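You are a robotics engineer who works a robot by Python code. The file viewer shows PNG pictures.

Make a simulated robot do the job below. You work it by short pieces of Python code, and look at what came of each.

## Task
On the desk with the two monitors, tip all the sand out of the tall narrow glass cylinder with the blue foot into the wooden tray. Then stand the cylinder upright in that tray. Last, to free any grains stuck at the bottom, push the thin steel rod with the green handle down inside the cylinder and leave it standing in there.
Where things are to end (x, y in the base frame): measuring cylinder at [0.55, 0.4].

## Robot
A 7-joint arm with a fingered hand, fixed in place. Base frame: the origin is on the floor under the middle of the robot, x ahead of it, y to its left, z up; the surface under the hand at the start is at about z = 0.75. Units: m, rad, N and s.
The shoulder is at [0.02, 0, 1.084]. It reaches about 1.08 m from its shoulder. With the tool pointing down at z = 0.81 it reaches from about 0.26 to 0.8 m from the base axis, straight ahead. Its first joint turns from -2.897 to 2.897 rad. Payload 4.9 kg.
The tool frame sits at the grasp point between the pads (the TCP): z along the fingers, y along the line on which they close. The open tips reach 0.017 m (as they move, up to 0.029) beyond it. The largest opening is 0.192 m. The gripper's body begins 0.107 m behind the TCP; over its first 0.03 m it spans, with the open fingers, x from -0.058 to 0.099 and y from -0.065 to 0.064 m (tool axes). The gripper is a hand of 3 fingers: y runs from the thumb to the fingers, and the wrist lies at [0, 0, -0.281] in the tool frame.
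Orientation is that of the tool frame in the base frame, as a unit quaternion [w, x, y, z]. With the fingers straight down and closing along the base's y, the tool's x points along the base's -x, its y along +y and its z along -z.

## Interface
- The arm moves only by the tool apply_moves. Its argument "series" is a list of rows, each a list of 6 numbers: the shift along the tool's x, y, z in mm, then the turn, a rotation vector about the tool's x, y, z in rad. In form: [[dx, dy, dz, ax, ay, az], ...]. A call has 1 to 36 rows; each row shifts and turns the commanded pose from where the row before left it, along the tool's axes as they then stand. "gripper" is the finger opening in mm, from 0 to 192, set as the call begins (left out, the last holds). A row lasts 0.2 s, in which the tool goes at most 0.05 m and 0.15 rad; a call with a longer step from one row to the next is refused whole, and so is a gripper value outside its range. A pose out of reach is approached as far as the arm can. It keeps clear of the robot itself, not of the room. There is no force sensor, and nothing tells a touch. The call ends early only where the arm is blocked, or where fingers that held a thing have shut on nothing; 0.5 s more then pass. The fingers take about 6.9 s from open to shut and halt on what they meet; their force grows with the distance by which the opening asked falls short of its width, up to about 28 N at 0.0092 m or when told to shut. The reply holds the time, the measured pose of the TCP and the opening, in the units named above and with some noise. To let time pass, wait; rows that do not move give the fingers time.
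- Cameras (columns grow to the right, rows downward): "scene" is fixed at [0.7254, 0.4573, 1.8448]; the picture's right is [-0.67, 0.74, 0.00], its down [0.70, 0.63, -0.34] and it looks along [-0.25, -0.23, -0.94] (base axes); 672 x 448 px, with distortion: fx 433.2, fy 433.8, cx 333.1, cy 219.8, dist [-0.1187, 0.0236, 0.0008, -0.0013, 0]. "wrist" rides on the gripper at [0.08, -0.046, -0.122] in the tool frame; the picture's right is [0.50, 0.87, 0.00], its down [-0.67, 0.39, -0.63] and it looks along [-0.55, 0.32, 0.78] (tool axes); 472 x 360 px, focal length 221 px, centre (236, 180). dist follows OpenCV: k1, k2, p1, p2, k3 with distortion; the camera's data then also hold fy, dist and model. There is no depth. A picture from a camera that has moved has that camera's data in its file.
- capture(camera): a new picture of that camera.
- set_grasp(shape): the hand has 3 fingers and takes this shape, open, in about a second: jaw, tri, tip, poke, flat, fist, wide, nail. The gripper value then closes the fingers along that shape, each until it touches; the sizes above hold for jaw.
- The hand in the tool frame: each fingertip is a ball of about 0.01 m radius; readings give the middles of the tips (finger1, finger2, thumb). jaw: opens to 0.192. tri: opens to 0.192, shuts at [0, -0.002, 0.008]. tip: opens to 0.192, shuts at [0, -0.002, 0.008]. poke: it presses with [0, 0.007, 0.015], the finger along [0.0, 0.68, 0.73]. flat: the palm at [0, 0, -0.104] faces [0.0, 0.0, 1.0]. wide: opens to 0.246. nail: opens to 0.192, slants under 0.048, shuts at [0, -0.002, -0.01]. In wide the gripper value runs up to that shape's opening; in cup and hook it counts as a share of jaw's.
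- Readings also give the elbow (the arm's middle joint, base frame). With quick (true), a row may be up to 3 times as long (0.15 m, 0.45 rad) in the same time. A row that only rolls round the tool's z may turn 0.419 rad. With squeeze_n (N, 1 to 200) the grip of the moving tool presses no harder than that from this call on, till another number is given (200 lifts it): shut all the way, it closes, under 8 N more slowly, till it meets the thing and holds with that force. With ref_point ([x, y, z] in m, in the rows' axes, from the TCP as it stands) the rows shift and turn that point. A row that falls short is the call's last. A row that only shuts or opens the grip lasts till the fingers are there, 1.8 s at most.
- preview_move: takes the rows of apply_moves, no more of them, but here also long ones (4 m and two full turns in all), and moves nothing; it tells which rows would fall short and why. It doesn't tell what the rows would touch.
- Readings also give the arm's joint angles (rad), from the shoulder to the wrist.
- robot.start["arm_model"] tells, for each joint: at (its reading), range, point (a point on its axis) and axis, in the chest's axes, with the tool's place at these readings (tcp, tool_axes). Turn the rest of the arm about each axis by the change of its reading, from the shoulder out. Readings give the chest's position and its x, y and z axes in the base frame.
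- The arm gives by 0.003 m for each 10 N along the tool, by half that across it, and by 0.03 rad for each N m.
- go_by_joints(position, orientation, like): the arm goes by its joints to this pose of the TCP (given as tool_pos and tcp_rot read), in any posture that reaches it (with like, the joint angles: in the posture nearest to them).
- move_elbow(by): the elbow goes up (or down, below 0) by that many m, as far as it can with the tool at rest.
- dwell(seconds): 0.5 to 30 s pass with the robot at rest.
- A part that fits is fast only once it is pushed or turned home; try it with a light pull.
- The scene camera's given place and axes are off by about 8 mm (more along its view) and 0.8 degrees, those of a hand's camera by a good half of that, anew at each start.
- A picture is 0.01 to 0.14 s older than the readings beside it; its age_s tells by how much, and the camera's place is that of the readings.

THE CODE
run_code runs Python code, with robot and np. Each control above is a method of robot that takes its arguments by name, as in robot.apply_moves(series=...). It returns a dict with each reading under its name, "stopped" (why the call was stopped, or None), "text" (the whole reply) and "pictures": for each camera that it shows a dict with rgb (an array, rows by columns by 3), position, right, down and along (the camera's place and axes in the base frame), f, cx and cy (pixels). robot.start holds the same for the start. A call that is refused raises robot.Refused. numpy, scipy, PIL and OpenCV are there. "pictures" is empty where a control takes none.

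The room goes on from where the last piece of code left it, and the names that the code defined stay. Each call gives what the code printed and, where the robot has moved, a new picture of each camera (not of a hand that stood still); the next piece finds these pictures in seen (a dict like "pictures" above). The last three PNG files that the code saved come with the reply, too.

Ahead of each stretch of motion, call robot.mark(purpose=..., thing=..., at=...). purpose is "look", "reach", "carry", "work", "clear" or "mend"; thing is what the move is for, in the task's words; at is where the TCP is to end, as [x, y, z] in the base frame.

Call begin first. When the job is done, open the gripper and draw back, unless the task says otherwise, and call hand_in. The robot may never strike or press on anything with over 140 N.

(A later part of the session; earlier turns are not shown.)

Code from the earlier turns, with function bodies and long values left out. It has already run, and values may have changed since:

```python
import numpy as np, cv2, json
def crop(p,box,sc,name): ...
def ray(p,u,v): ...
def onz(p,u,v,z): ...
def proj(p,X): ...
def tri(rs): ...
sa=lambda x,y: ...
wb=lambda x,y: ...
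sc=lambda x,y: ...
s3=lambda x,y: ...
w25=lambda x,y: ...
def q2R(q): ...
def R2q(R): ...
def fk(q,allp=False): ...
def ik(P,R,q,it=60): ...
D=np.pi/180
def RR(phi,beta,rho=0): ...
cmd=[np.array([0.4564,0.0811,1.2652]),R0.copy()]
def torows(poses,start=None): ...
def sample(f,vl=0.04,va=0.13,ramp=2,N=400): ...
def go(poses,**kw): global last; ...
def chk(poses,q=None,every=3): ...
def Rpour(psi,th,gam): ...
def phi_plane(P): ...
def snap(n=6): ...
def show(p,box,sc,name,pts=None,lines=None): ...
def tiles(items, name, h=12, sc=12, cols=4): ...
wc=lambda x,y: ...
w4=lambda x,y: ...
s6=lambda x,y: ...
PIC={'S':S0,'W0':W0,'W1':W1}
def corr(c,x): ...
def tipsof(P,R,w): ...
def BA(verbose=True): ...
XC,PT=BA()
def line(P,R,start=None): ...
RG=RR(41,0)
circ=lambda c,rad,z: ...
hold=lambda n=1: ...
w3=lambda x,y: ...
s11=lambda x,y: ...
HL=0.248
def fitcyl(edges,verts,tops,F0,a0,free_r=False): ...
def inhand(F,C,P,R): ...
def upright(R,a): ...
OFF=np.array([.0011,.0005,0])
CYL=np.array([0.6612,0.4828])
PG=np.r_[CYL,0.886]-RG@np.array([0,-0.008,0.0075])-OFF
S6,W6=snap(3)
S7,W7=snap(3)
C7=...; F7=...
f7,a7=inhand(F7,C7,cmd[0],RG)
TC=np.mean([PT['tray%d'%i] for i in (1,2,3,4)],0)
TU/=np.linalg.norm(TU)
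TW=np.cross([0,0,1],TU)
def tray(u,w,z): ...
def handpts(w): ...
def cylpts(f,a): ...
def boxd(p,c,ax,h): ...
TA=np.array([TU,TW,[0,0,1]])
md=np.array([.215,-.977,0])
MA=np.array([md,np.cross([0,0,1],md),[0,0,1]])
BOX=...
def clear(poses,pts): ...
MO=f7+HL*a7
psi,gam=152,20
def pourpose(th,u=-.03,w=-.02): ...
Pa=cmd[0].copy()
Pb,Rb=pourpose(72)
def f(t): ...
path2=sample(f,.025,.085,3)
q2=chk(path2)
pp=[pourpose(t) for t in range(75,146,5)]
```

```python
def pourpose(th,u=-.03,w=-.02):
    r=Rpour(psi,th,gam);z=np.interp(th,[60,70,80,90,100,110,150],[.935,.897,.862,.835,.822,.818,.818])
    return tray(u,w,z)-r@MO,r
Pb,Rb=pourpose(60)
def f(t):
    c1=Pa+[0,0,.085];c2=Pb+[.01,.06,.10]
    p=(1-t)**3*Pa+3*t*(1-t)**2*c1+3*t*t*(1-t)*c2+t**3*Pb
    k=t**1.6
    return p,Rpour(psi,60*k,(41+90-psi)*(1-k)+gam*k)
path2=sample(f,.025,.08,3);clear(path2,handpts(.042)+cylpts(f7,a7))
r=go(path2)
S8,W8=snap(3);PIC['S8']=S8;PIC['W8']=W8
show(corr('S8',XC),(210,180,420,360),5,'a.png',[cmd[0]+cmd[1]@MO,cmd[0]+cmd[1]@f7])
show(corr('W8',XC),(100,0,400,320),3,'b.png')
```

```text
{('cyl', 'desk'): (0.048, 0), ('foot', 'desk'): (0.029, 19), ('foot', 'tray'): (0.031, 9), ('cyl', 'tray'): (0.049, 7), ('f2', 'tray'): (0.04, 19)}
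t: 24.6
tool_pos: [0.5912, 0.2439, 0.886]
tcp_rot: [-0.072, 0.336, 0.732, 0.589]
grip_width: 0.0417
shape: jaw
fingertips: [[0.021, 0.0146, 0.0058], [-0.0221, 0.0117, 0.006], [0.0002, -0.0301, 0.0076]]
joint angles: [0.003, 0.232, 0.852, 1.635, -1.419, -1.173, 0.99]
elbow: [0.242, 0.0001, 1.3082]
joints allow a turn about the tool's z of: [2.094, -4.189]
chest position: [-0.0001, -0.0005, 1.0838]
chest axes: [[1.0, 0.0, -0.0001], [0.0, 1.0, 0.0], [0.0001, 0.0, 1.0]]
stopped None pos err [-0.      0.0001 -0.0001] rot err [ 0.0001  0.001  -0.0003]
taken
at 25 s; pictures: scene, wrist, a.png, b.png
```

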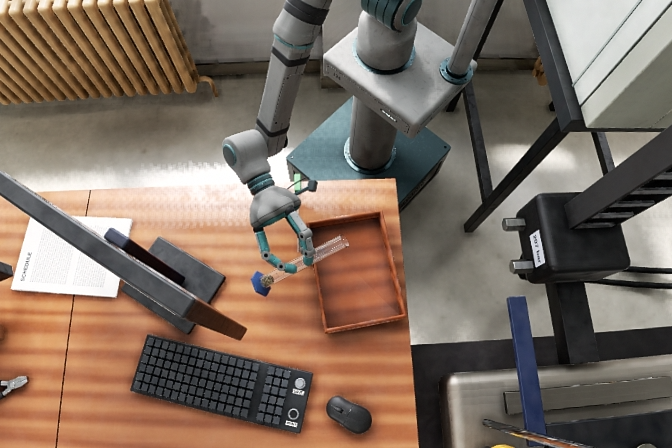

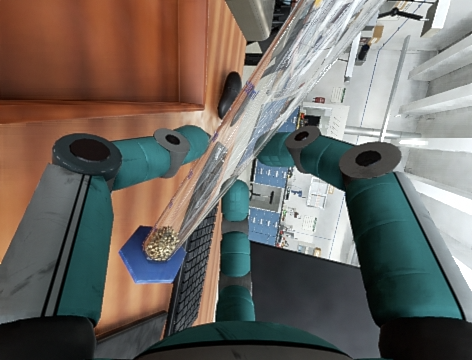

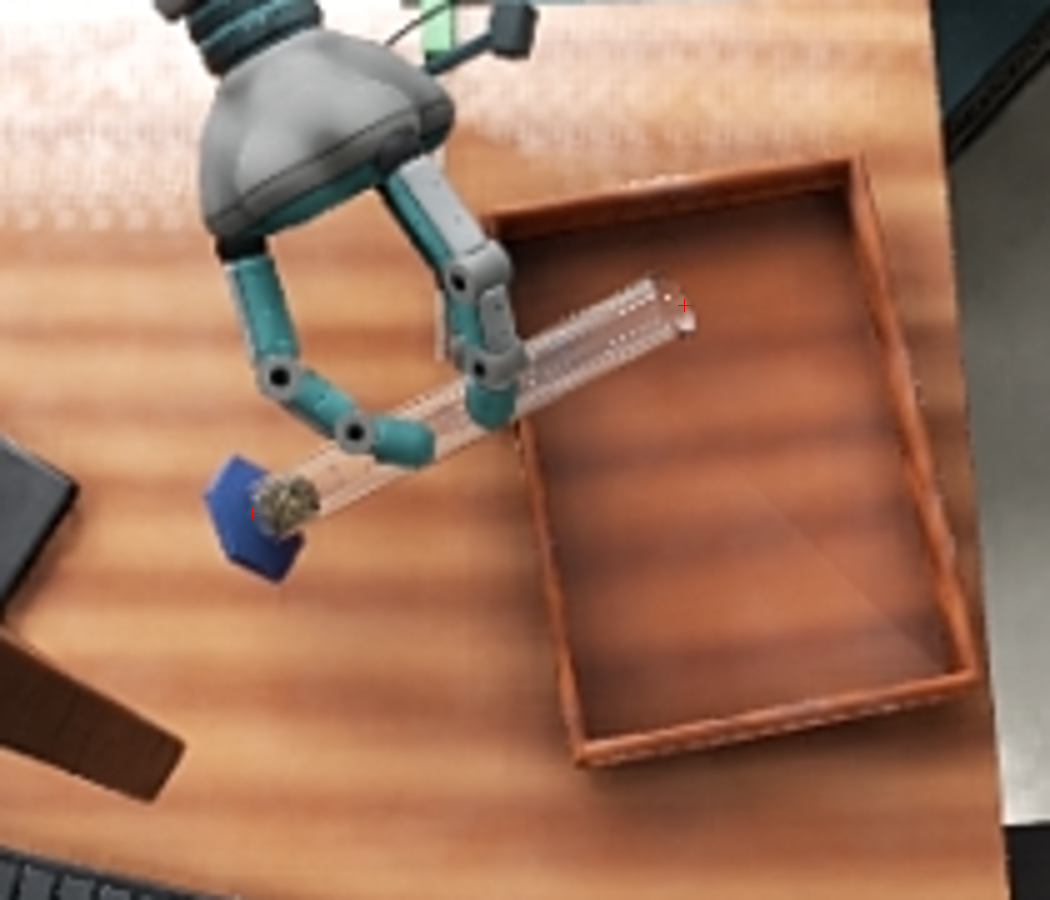

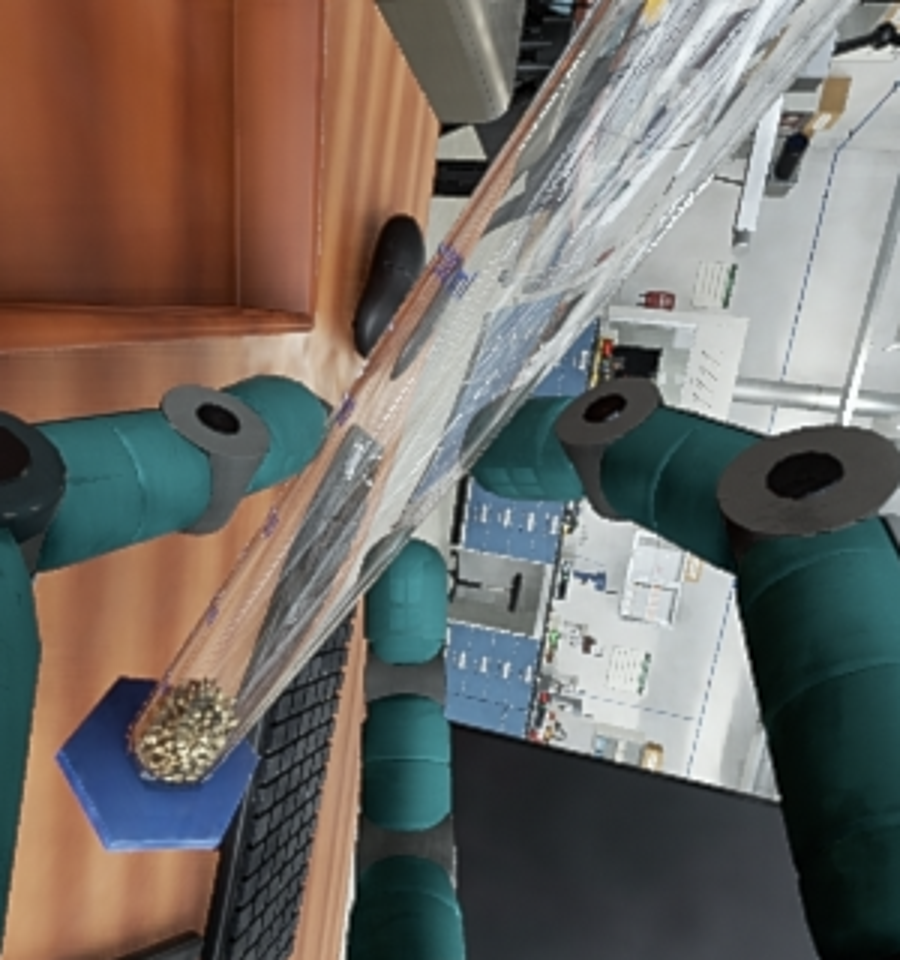

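```python
robot.mark(purpose="work",thing="tip the sand out of the cylinder into the wooden tray",at=pourpose(140)[0].tolist())
ths=60+np.cumsum([1.5,3,4,4,4,4,4,3.5,3,3,2.5,2,2,1.5,1.5,1.5,1,1,1])
print(ths[-1])
r=go([pourpose(t) for t in ths])
S9,W9=snap(1)
show(S9,(210,180,420,360),5,'a.png')
show(W9,(0,0,472,360),2.4,'b.png')
```

```text
108.0
t: 29.1
tool_pos: [0.5928, 0.2435, 0.8658]
tcp_rot: [0.261, 0.107, 0.807, 0.518]
grip_width: 0.0393
shape: jaw
fingertips: [[0.0197, 0.014, 0.0052], [-0.0204, 0.0125, 0.0061], [0.0002, -0.0301, 0.0076]]
joint angles: [-0.15, 0.019, 1.052, 1.702, -0.962, -1.004, -0.014]
elbow: [0.1979, 0.0279, 1.3159]
joints allow a turn about the tool's z of: [3.142, -3.142]
chest position: [-0.0001, -0.0004, 1.0838]
chest axes: [[1.0, 0.0, -0.0001], [0.0, 1.0, -0.0001], [0.0001, 0.0001, 1.0]]
stopped None pos err [0.0006 0.0003 0.0007] rot err [-0.0022 -0.0008  0.0028]
taken
at 29 s; pictures: scene, wrist, a.png, b.png
```

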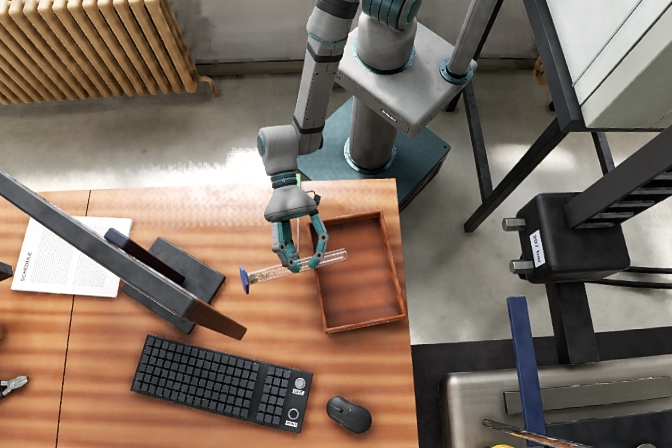

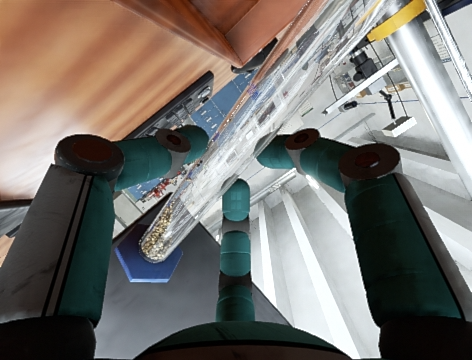

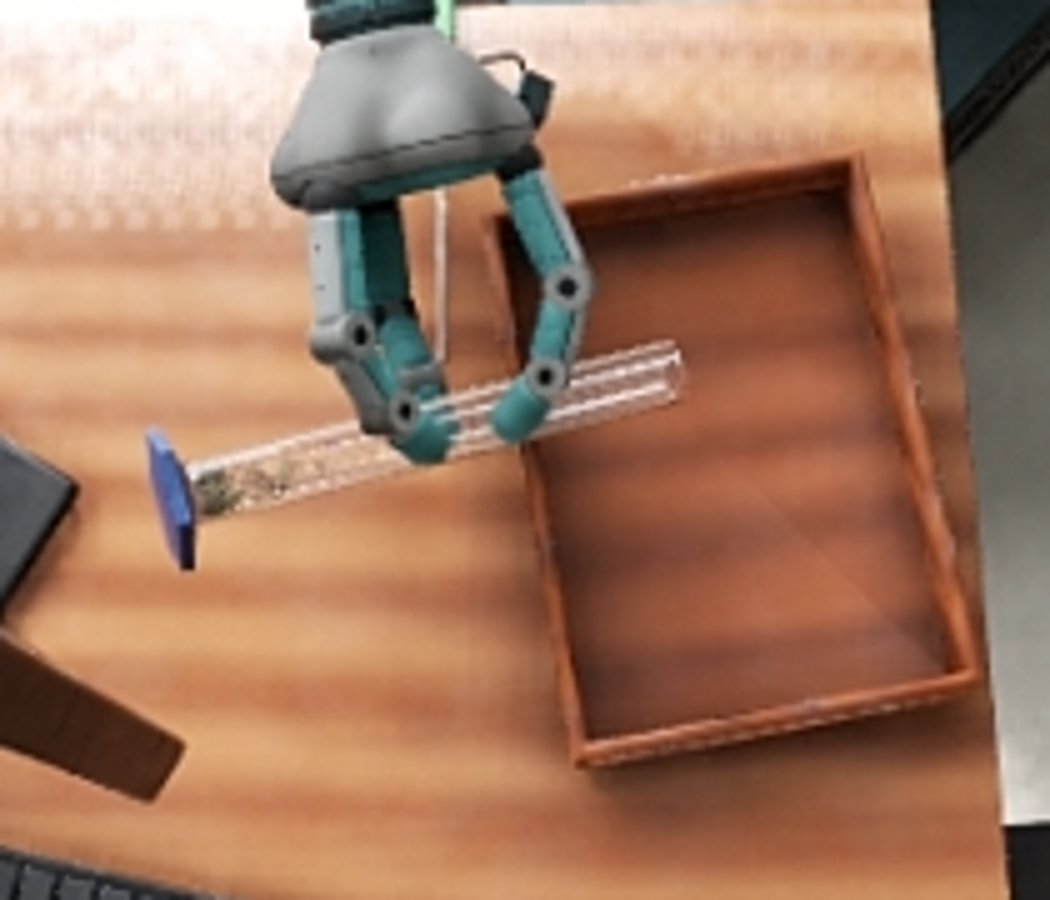

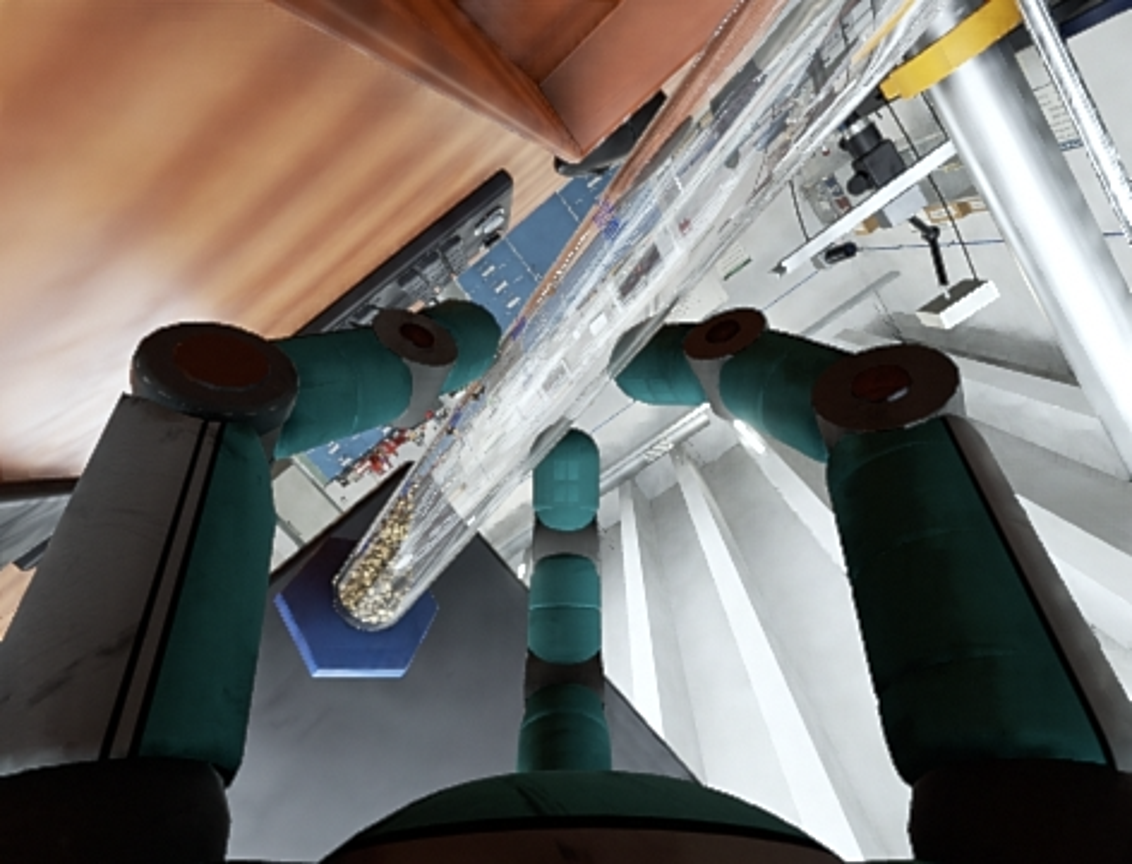

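```python
def pourpose(th,u=-.03,w=None):
    r=Rpour(psi,th,gam);z=np.interp(th,[60,70,80,90,100,108,120,160],[.935,.897,.862,.835,.822,.8188,.812,.812])
    w=np.interp(th,[108,118,135,150],[-.02,-.028,-.028,-.02]) if w is None else w
    return tray(u,w,z)-r@MO,r
pp=[pourpose(t) for t in np.arange(109,126.1,1)];clear(pp,handpts(.042)+cylpts(f7,a7))
r=go(pp,gripper=33)
S9,W9=snap(1)
show(S9,(210,180,420,360),5,'a.png')
show(W9,(0,0,472,360),2.4,'b.png')
```

```text
{('f2', 'tray'): (0.043, 0), ('cam', 'tray'): (0.027, 12), ('cyl', 'tray'): (0.03, 0), ('cyl', 'desk'): (0.047, 11)}
t: 35.9
tool_pos: [0.5819, 0.2481, 0.8886]
tcp_rot: [0.376, 0.017, 0.799, 0.47]
grip_width: 0.0391
shape: jaw
fingertips: [[0.0199, 0.0143, 0.0057], [-0.0199, 0.0131, 0.0044], [0.0002, -0.0301, 0.0076]]
joint angles: [-0.232, -0.115, 1.117, 1.765, -0.754, -1.0, -0.389]
elbow: [0.1689, 0.0346, 1.3284]
joints allow a turn about the tool's z of: [3.491, -2.793]
chest position: [-0.0001, -0.0004, 1.0838]
chest axes: [[1.0, 0.0, -0.0001], [0.0, 1.0, -0.0001], [0.0001, 0.0001, 1.0]]
stopped None pos err [ 0.0006  0.0005 -0.0007] rot err [0.0033 0.0031 0.0021]
taken
at 36 s; pictures: scene, wrist, a.png, b.png
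```

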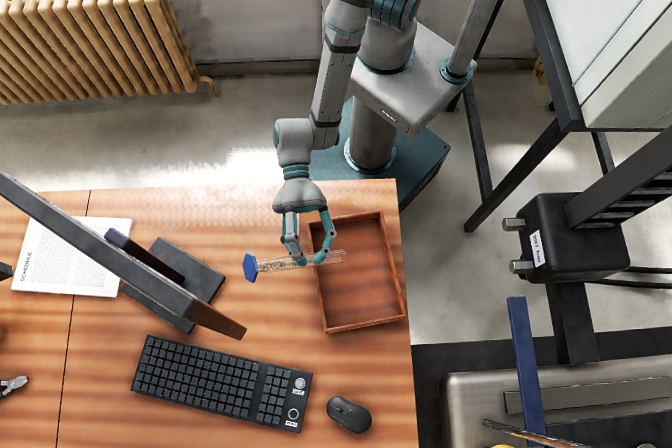

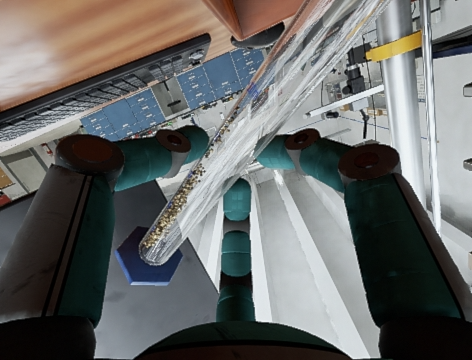

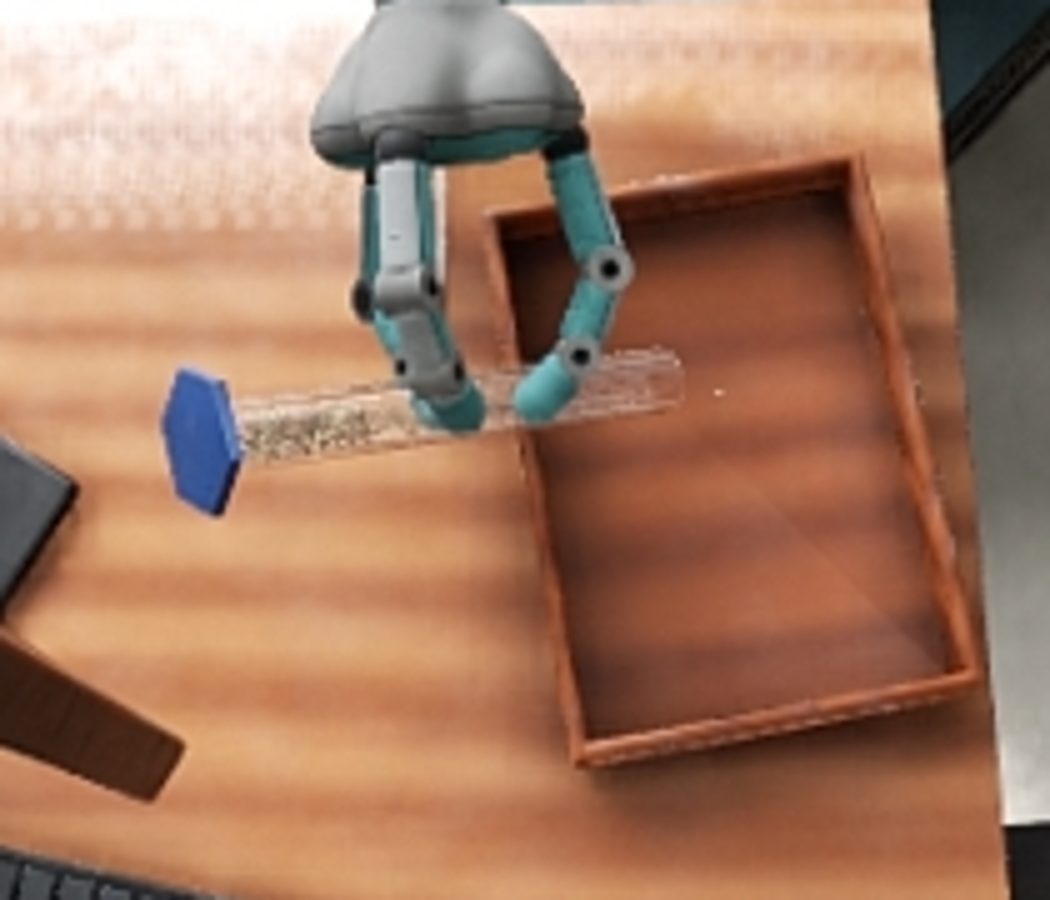

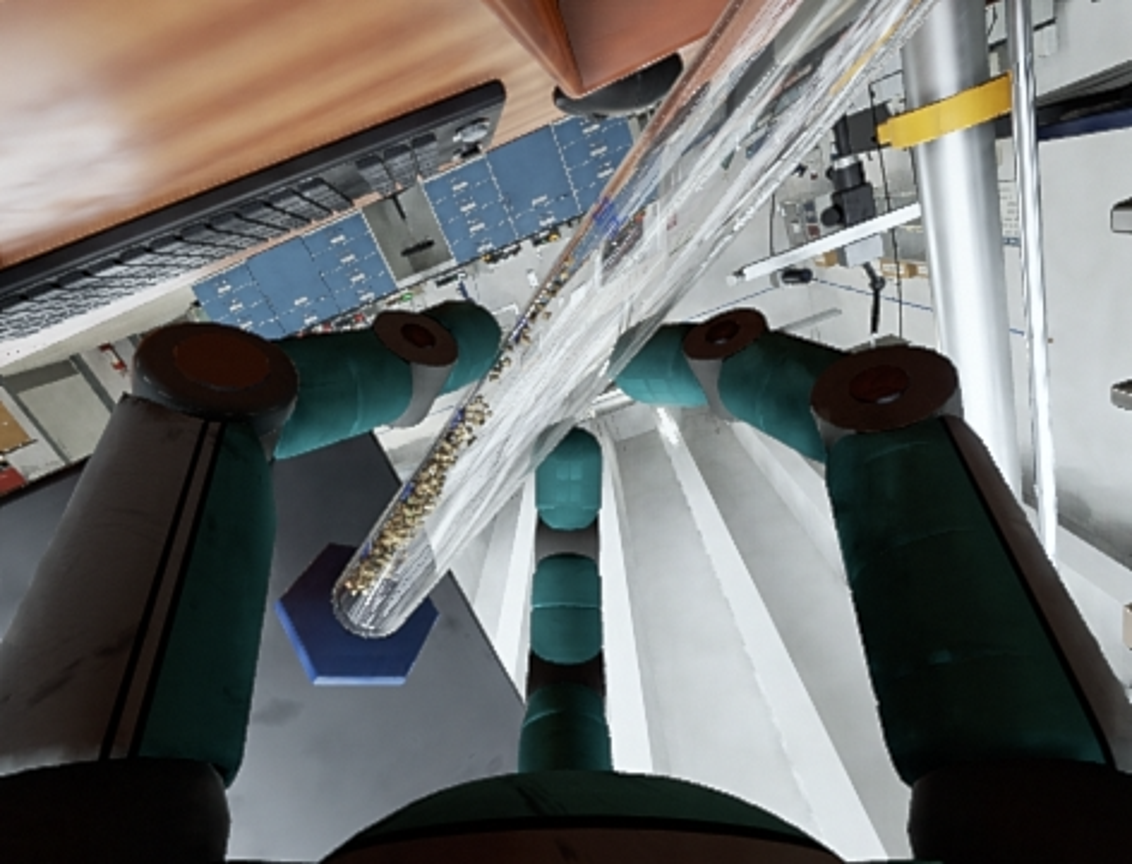

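```python
pp=[pourpose(t) for t in np.arange(127,146.1,1)]
r=go(pp)
S9,W9=snap(1)
show(S9,(210,180,420,360),5,'a.png')
show(W9,(0,0,472,360),2.4,'b.png')
```

```text
t: 41.2
tool_pos: [0.5492, 0.2666, 0.9143]
tcp_rot: [0.496, -0.087, 0.767, 0.398]
grip_width: 0.0391
shape: jaw
fingertips: [[0.0199, 0.0143, 0.0057], [-0.0199, 0.0131, 0.0044], [0.0002, -0.0301, 0.0076]]
joint angles: [-0.387, -0.269, 1.187, 1.855, -0.461, -1.042, -0.843]
elbow: [0.1313, 0.0443, 1.3354]
joints allow a turn about the tool's z of: [3.84, -2.269]
chest position: [-0.0002, -0.0004, 1.0838]
chest axes: [[1.0, 0.0, 0.0], [0.0, 1.0, -0.0001], [0.0, 0.0001, 1.0]]
stopped None pos err [ 0.0006  0.0006 -0.0004] rot err [-0.0012 -0.0011  0.0004]
taken
at 41 s; pictures: scene, wrist, a.png, b.png
```

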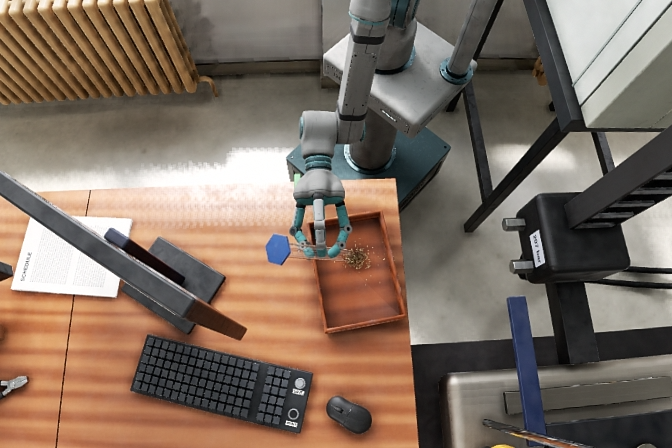

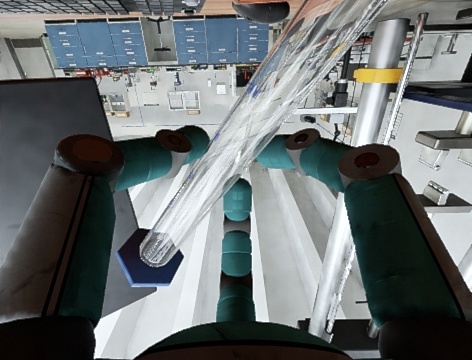

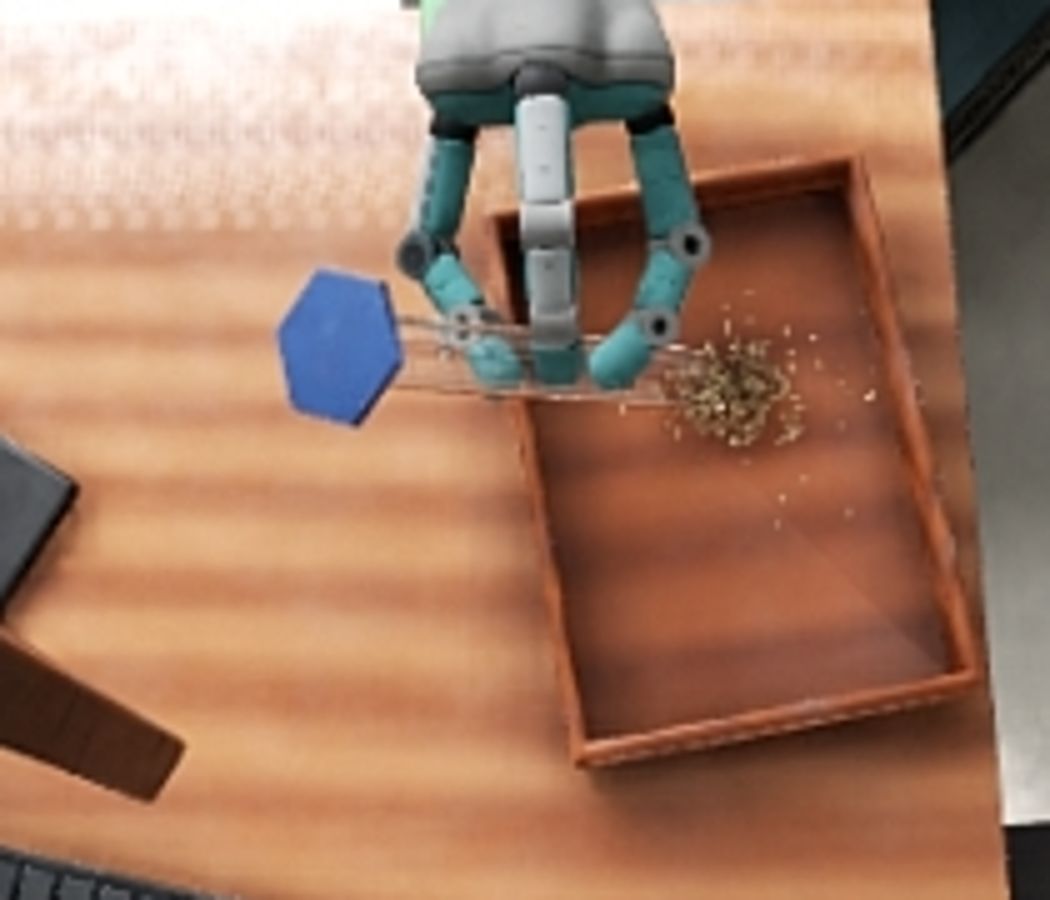

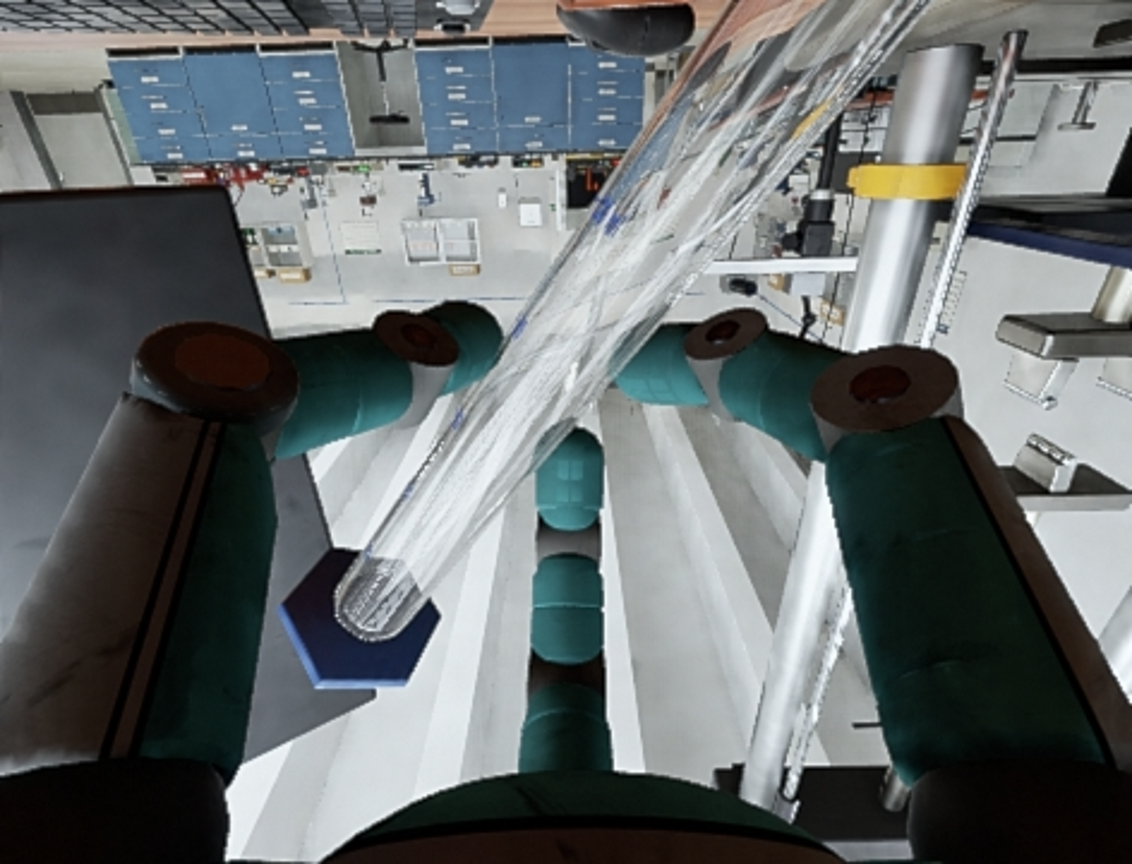

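```python
S9,W9=snap(4)
show(W9,(110,120,270,300),6,'a.png')
show(W9,(190,0,400,160),5,'b.png')
show(S9,(260,225,400,300),8,'c.png')
RP=RR(43,0);Pa=cmd[0].copy()
Pb=np.array([.5495,.3993,.7535+.007+.022])-RP@f7
sm=lambda x:(lambda y:y*y*(3-2*y))(np.clip(x,0,1))
def f(t):
    c1=Pa+[0,0,.07];c2=Pb+[0,0,.16]
    p=(1-t)**3*Pa+3*t*(1-t)**2*c1+3*t*t*(1-t)*c2+t**3*Pb
    k=sm(t/.85)
    return p,Rpour(psi,146*(1-k),(43+90-psi)*k+gam*(1-k))
path3=sample(f,.02,.11,2);print(len(path3));chk(path3);clear(path3,handpts(.042)+cylpts(f7,a7))
print(robot.preview_move(series=torows(path3))['text'])
```

```text
taken
30
0 [0.549 0.266 0.921] wrist [0.355 0.07  0.975] [-0.38 -0.28  1.18  1.87 -0.47 -1.03 -0.82] 0.0
3 [0.549 0.276 0.952] wrist [0.379 0.06  1.01 ] [-0.31 -0.29  1.08  1.91 -0.7  -1.01 -0.43] 0.0
6 [0.55  0.288 0.97 ] wrist [0.403 0.053 1.019] [-0.25 -0.22  1.02  1.89 -0.87 -1.08 -0.04] 0.0
9 [0.55  0.299 0.983] wrist [0.417 0.054 1.012] [-0.24 -0.15  0.99  1.86 -0.92 -1.18  0.28] 0.0
12 [0.551 0.312 0.992] wrist [0.42  0.063 0.998] [-0.26 -0.08  0.97  1.84 -0.87 -1.27  0.56] 0.0
15 [0.552 0.324 0.999] wrist [0.412 0.081 0.985] [-0.33 -0.05  0.96  1.84 -0.74 -1.34  0.82] 0.0
18 [0.552 0.338 1.003] wrist [0.394 0.107 0.977] [-0.43 -0.03  0.95  1.85 -0.55 -1.35  1.07] 0.0
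21 [0.553 0.353 1.002] wrist [0.372 0.139 0.978] [-0.55 -0.03  0.93  1.87 -0.33 -1.3   1.32] 0.0
24 [0.554 0.372 0.989] wrist [0.352 0.176 0.983] [-0.67 -0.02  0.89  1.86 -0.11 -1.19  1.55] 0.0
27 [0.555 0.388 0.934] wrist [0.349 0.196 0.934] [-0.72  0.12  0.93  1.75 -0.04 -1.24  1.58] 0.0
29 [0.555 0.389 0.914] wrist [0.35  0.197 0.914] [-0.72  0.18  0.95  1.71 -0.03 -1.27  1.58] 0.0
{('cam', 'tray'): (0.042, 0), ('foot', 'tray'): (0.013, 29), ('cyl', 'tray'): (0.034, 29), ('cyl', 'desk'): (0.029, 29), ('foot', 'desk'): (0.029, 29)}
every row is in reach
fingertips at the last pose, as now bent (base frame): [[0.57, 0.382, 0.934], [0.568, 0.383, 0.895], [0.54, 0.417, 0.914]]
at 42 s; pictures: scene, wrist, a.png, b.png, c.png
```

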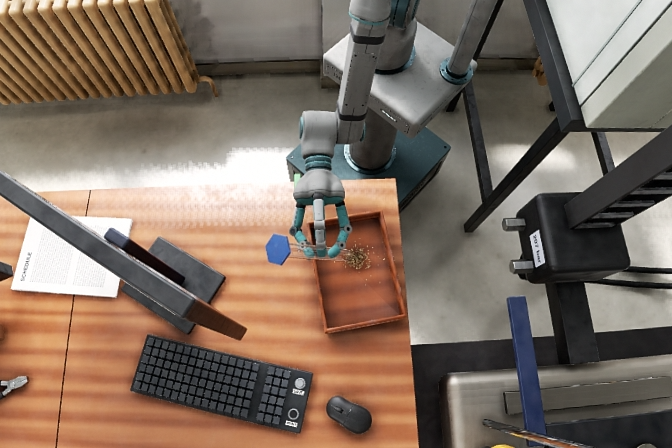

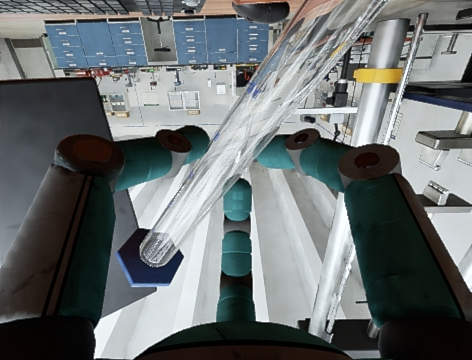

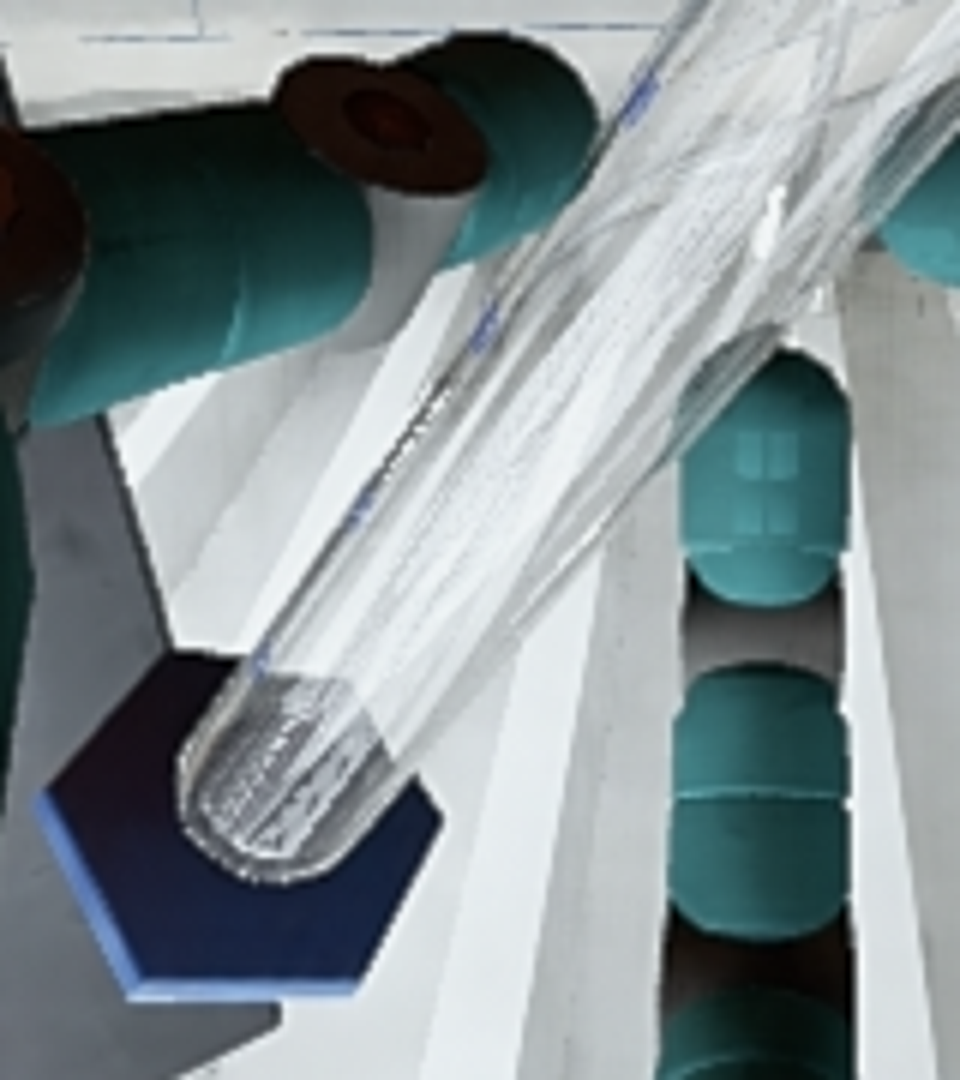

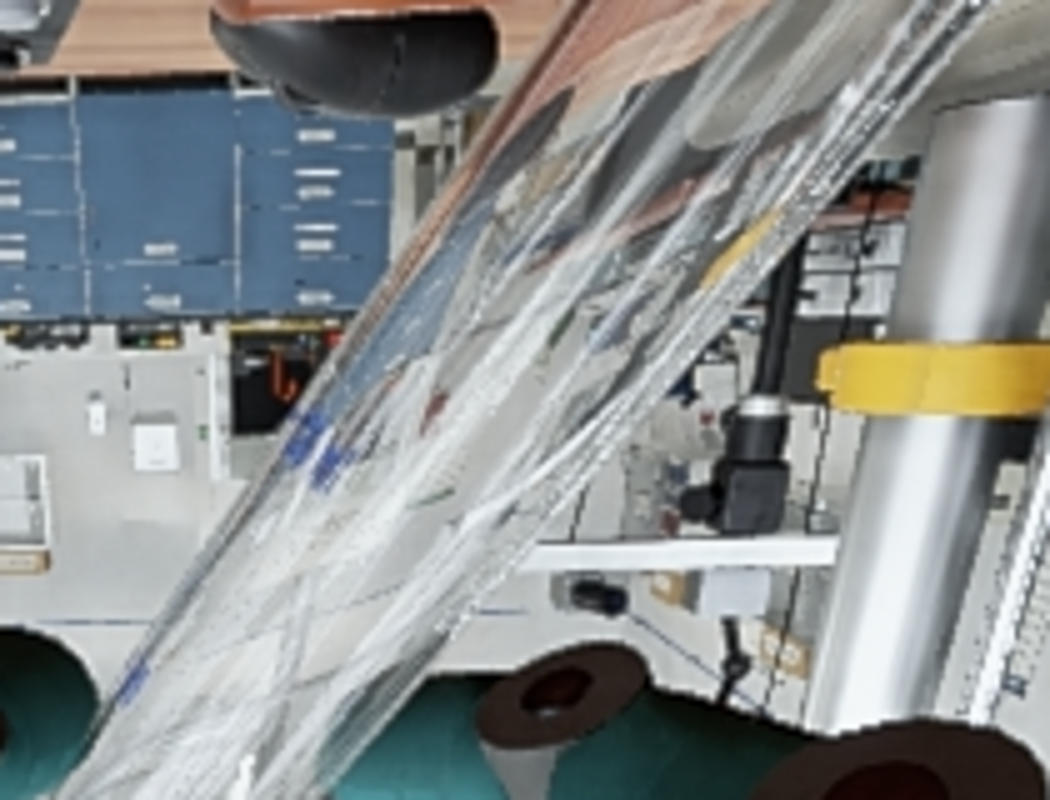

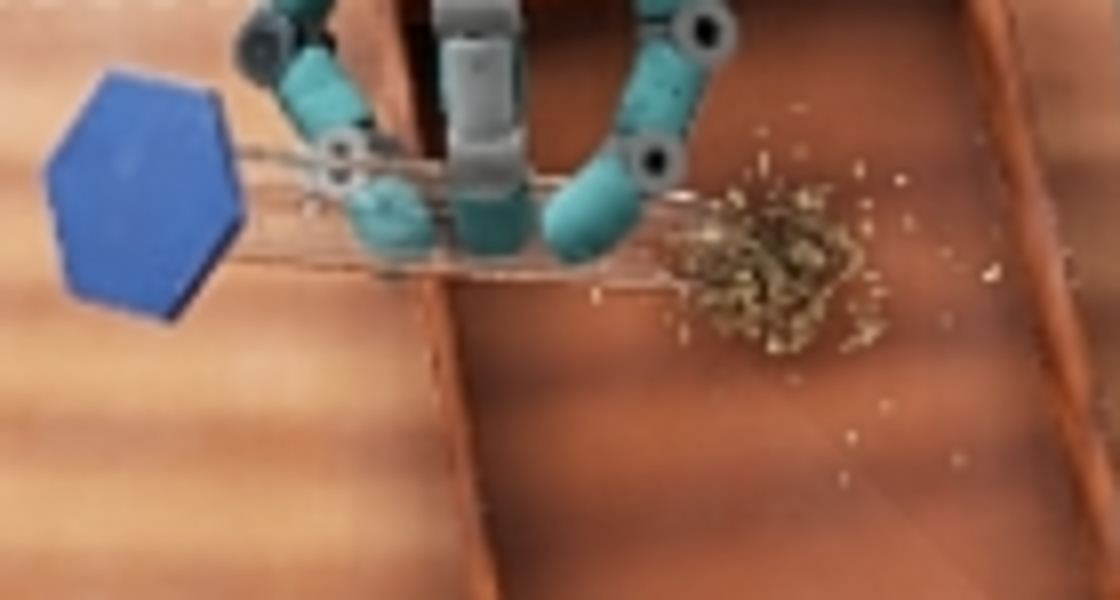

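```python
robot.mark(purpose="carry",thing="empty glass cylinder, to stand upright in the tray",at=[0.555,0.389,0.892])
def f(t):
    c1=Pa+[0,0,.06];c2=Pb+[0,0,.13]
    p=(1-t)**3*Pa+3*t*(1-t)**2*c1+3*t*t*(1-t)*c2+t**3*Pb
    k=sm(t/.95)
    return p,Rpour(psi,146*(1-k),(42.5+90-psi)*k+gam*(1-k))
path3=sample(f,.014,.105,2);print(len(path3));clear(path3,handpts(.042)+cylpts(f7,a7))
r=go(path3)
S10,W10=snap(4);PIC['S10']=S10;PIC['W10']=W10
show(corr('S10',XC),(320,260,400,340),11,'a.png',[cmd[0]+cmd[1]@MO,cmd[0]+cmd[1]@f7])
show(corr('W10',XC),(100,0,400,320),3,'b.png')
show(corr('W10',XC),(80,160,260,320),6,'c.png')
```

```text
31
{('cam', 'tray'): (0.04, 0), ('foot', 'tray'): (0.013, 29), ('cyl', 'tray'): (0.034, 30), ('cyl', 'desk'): (0.029, 30), ('foot', 'desk'): (0.029, 30)}
t: 48.4
tool_pos: [0.5564, 0.3886, 0.9139]
tcp_rot: [-0.257, 0.659, 0.258, 0.658]
grip_width: 0.0383
shape: jaw
fingertips: [[0.0201, 0.0138, 0.0058], [-0.0175, 0.0129, 0.0053], [0.0002, -0.0301, 0.0076]]
joint angles: [-0.721, 0.175, 0.948, 1.712, -0.023, -1.26, 1.578]
elbow: [0.1775, 0.1386, 1.3038]
joints allow a turn about the tool's z of: [1.396, -4.538]
chest position: [-0.0001, -0.0004, 1.0838]
chest axes: [[1.0, 0.0, -0.0001], [0.0, 1.0, -0.0001], [0.0001, 0.0001, 1.0]]
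stopped None pos err [ 0.0014 -0.0001  0.    ] rot err [-0.0018  0.0008  0.0038]
taken
at 48 s; pictures: scene, wrist, a.png, b.png, c.png
```

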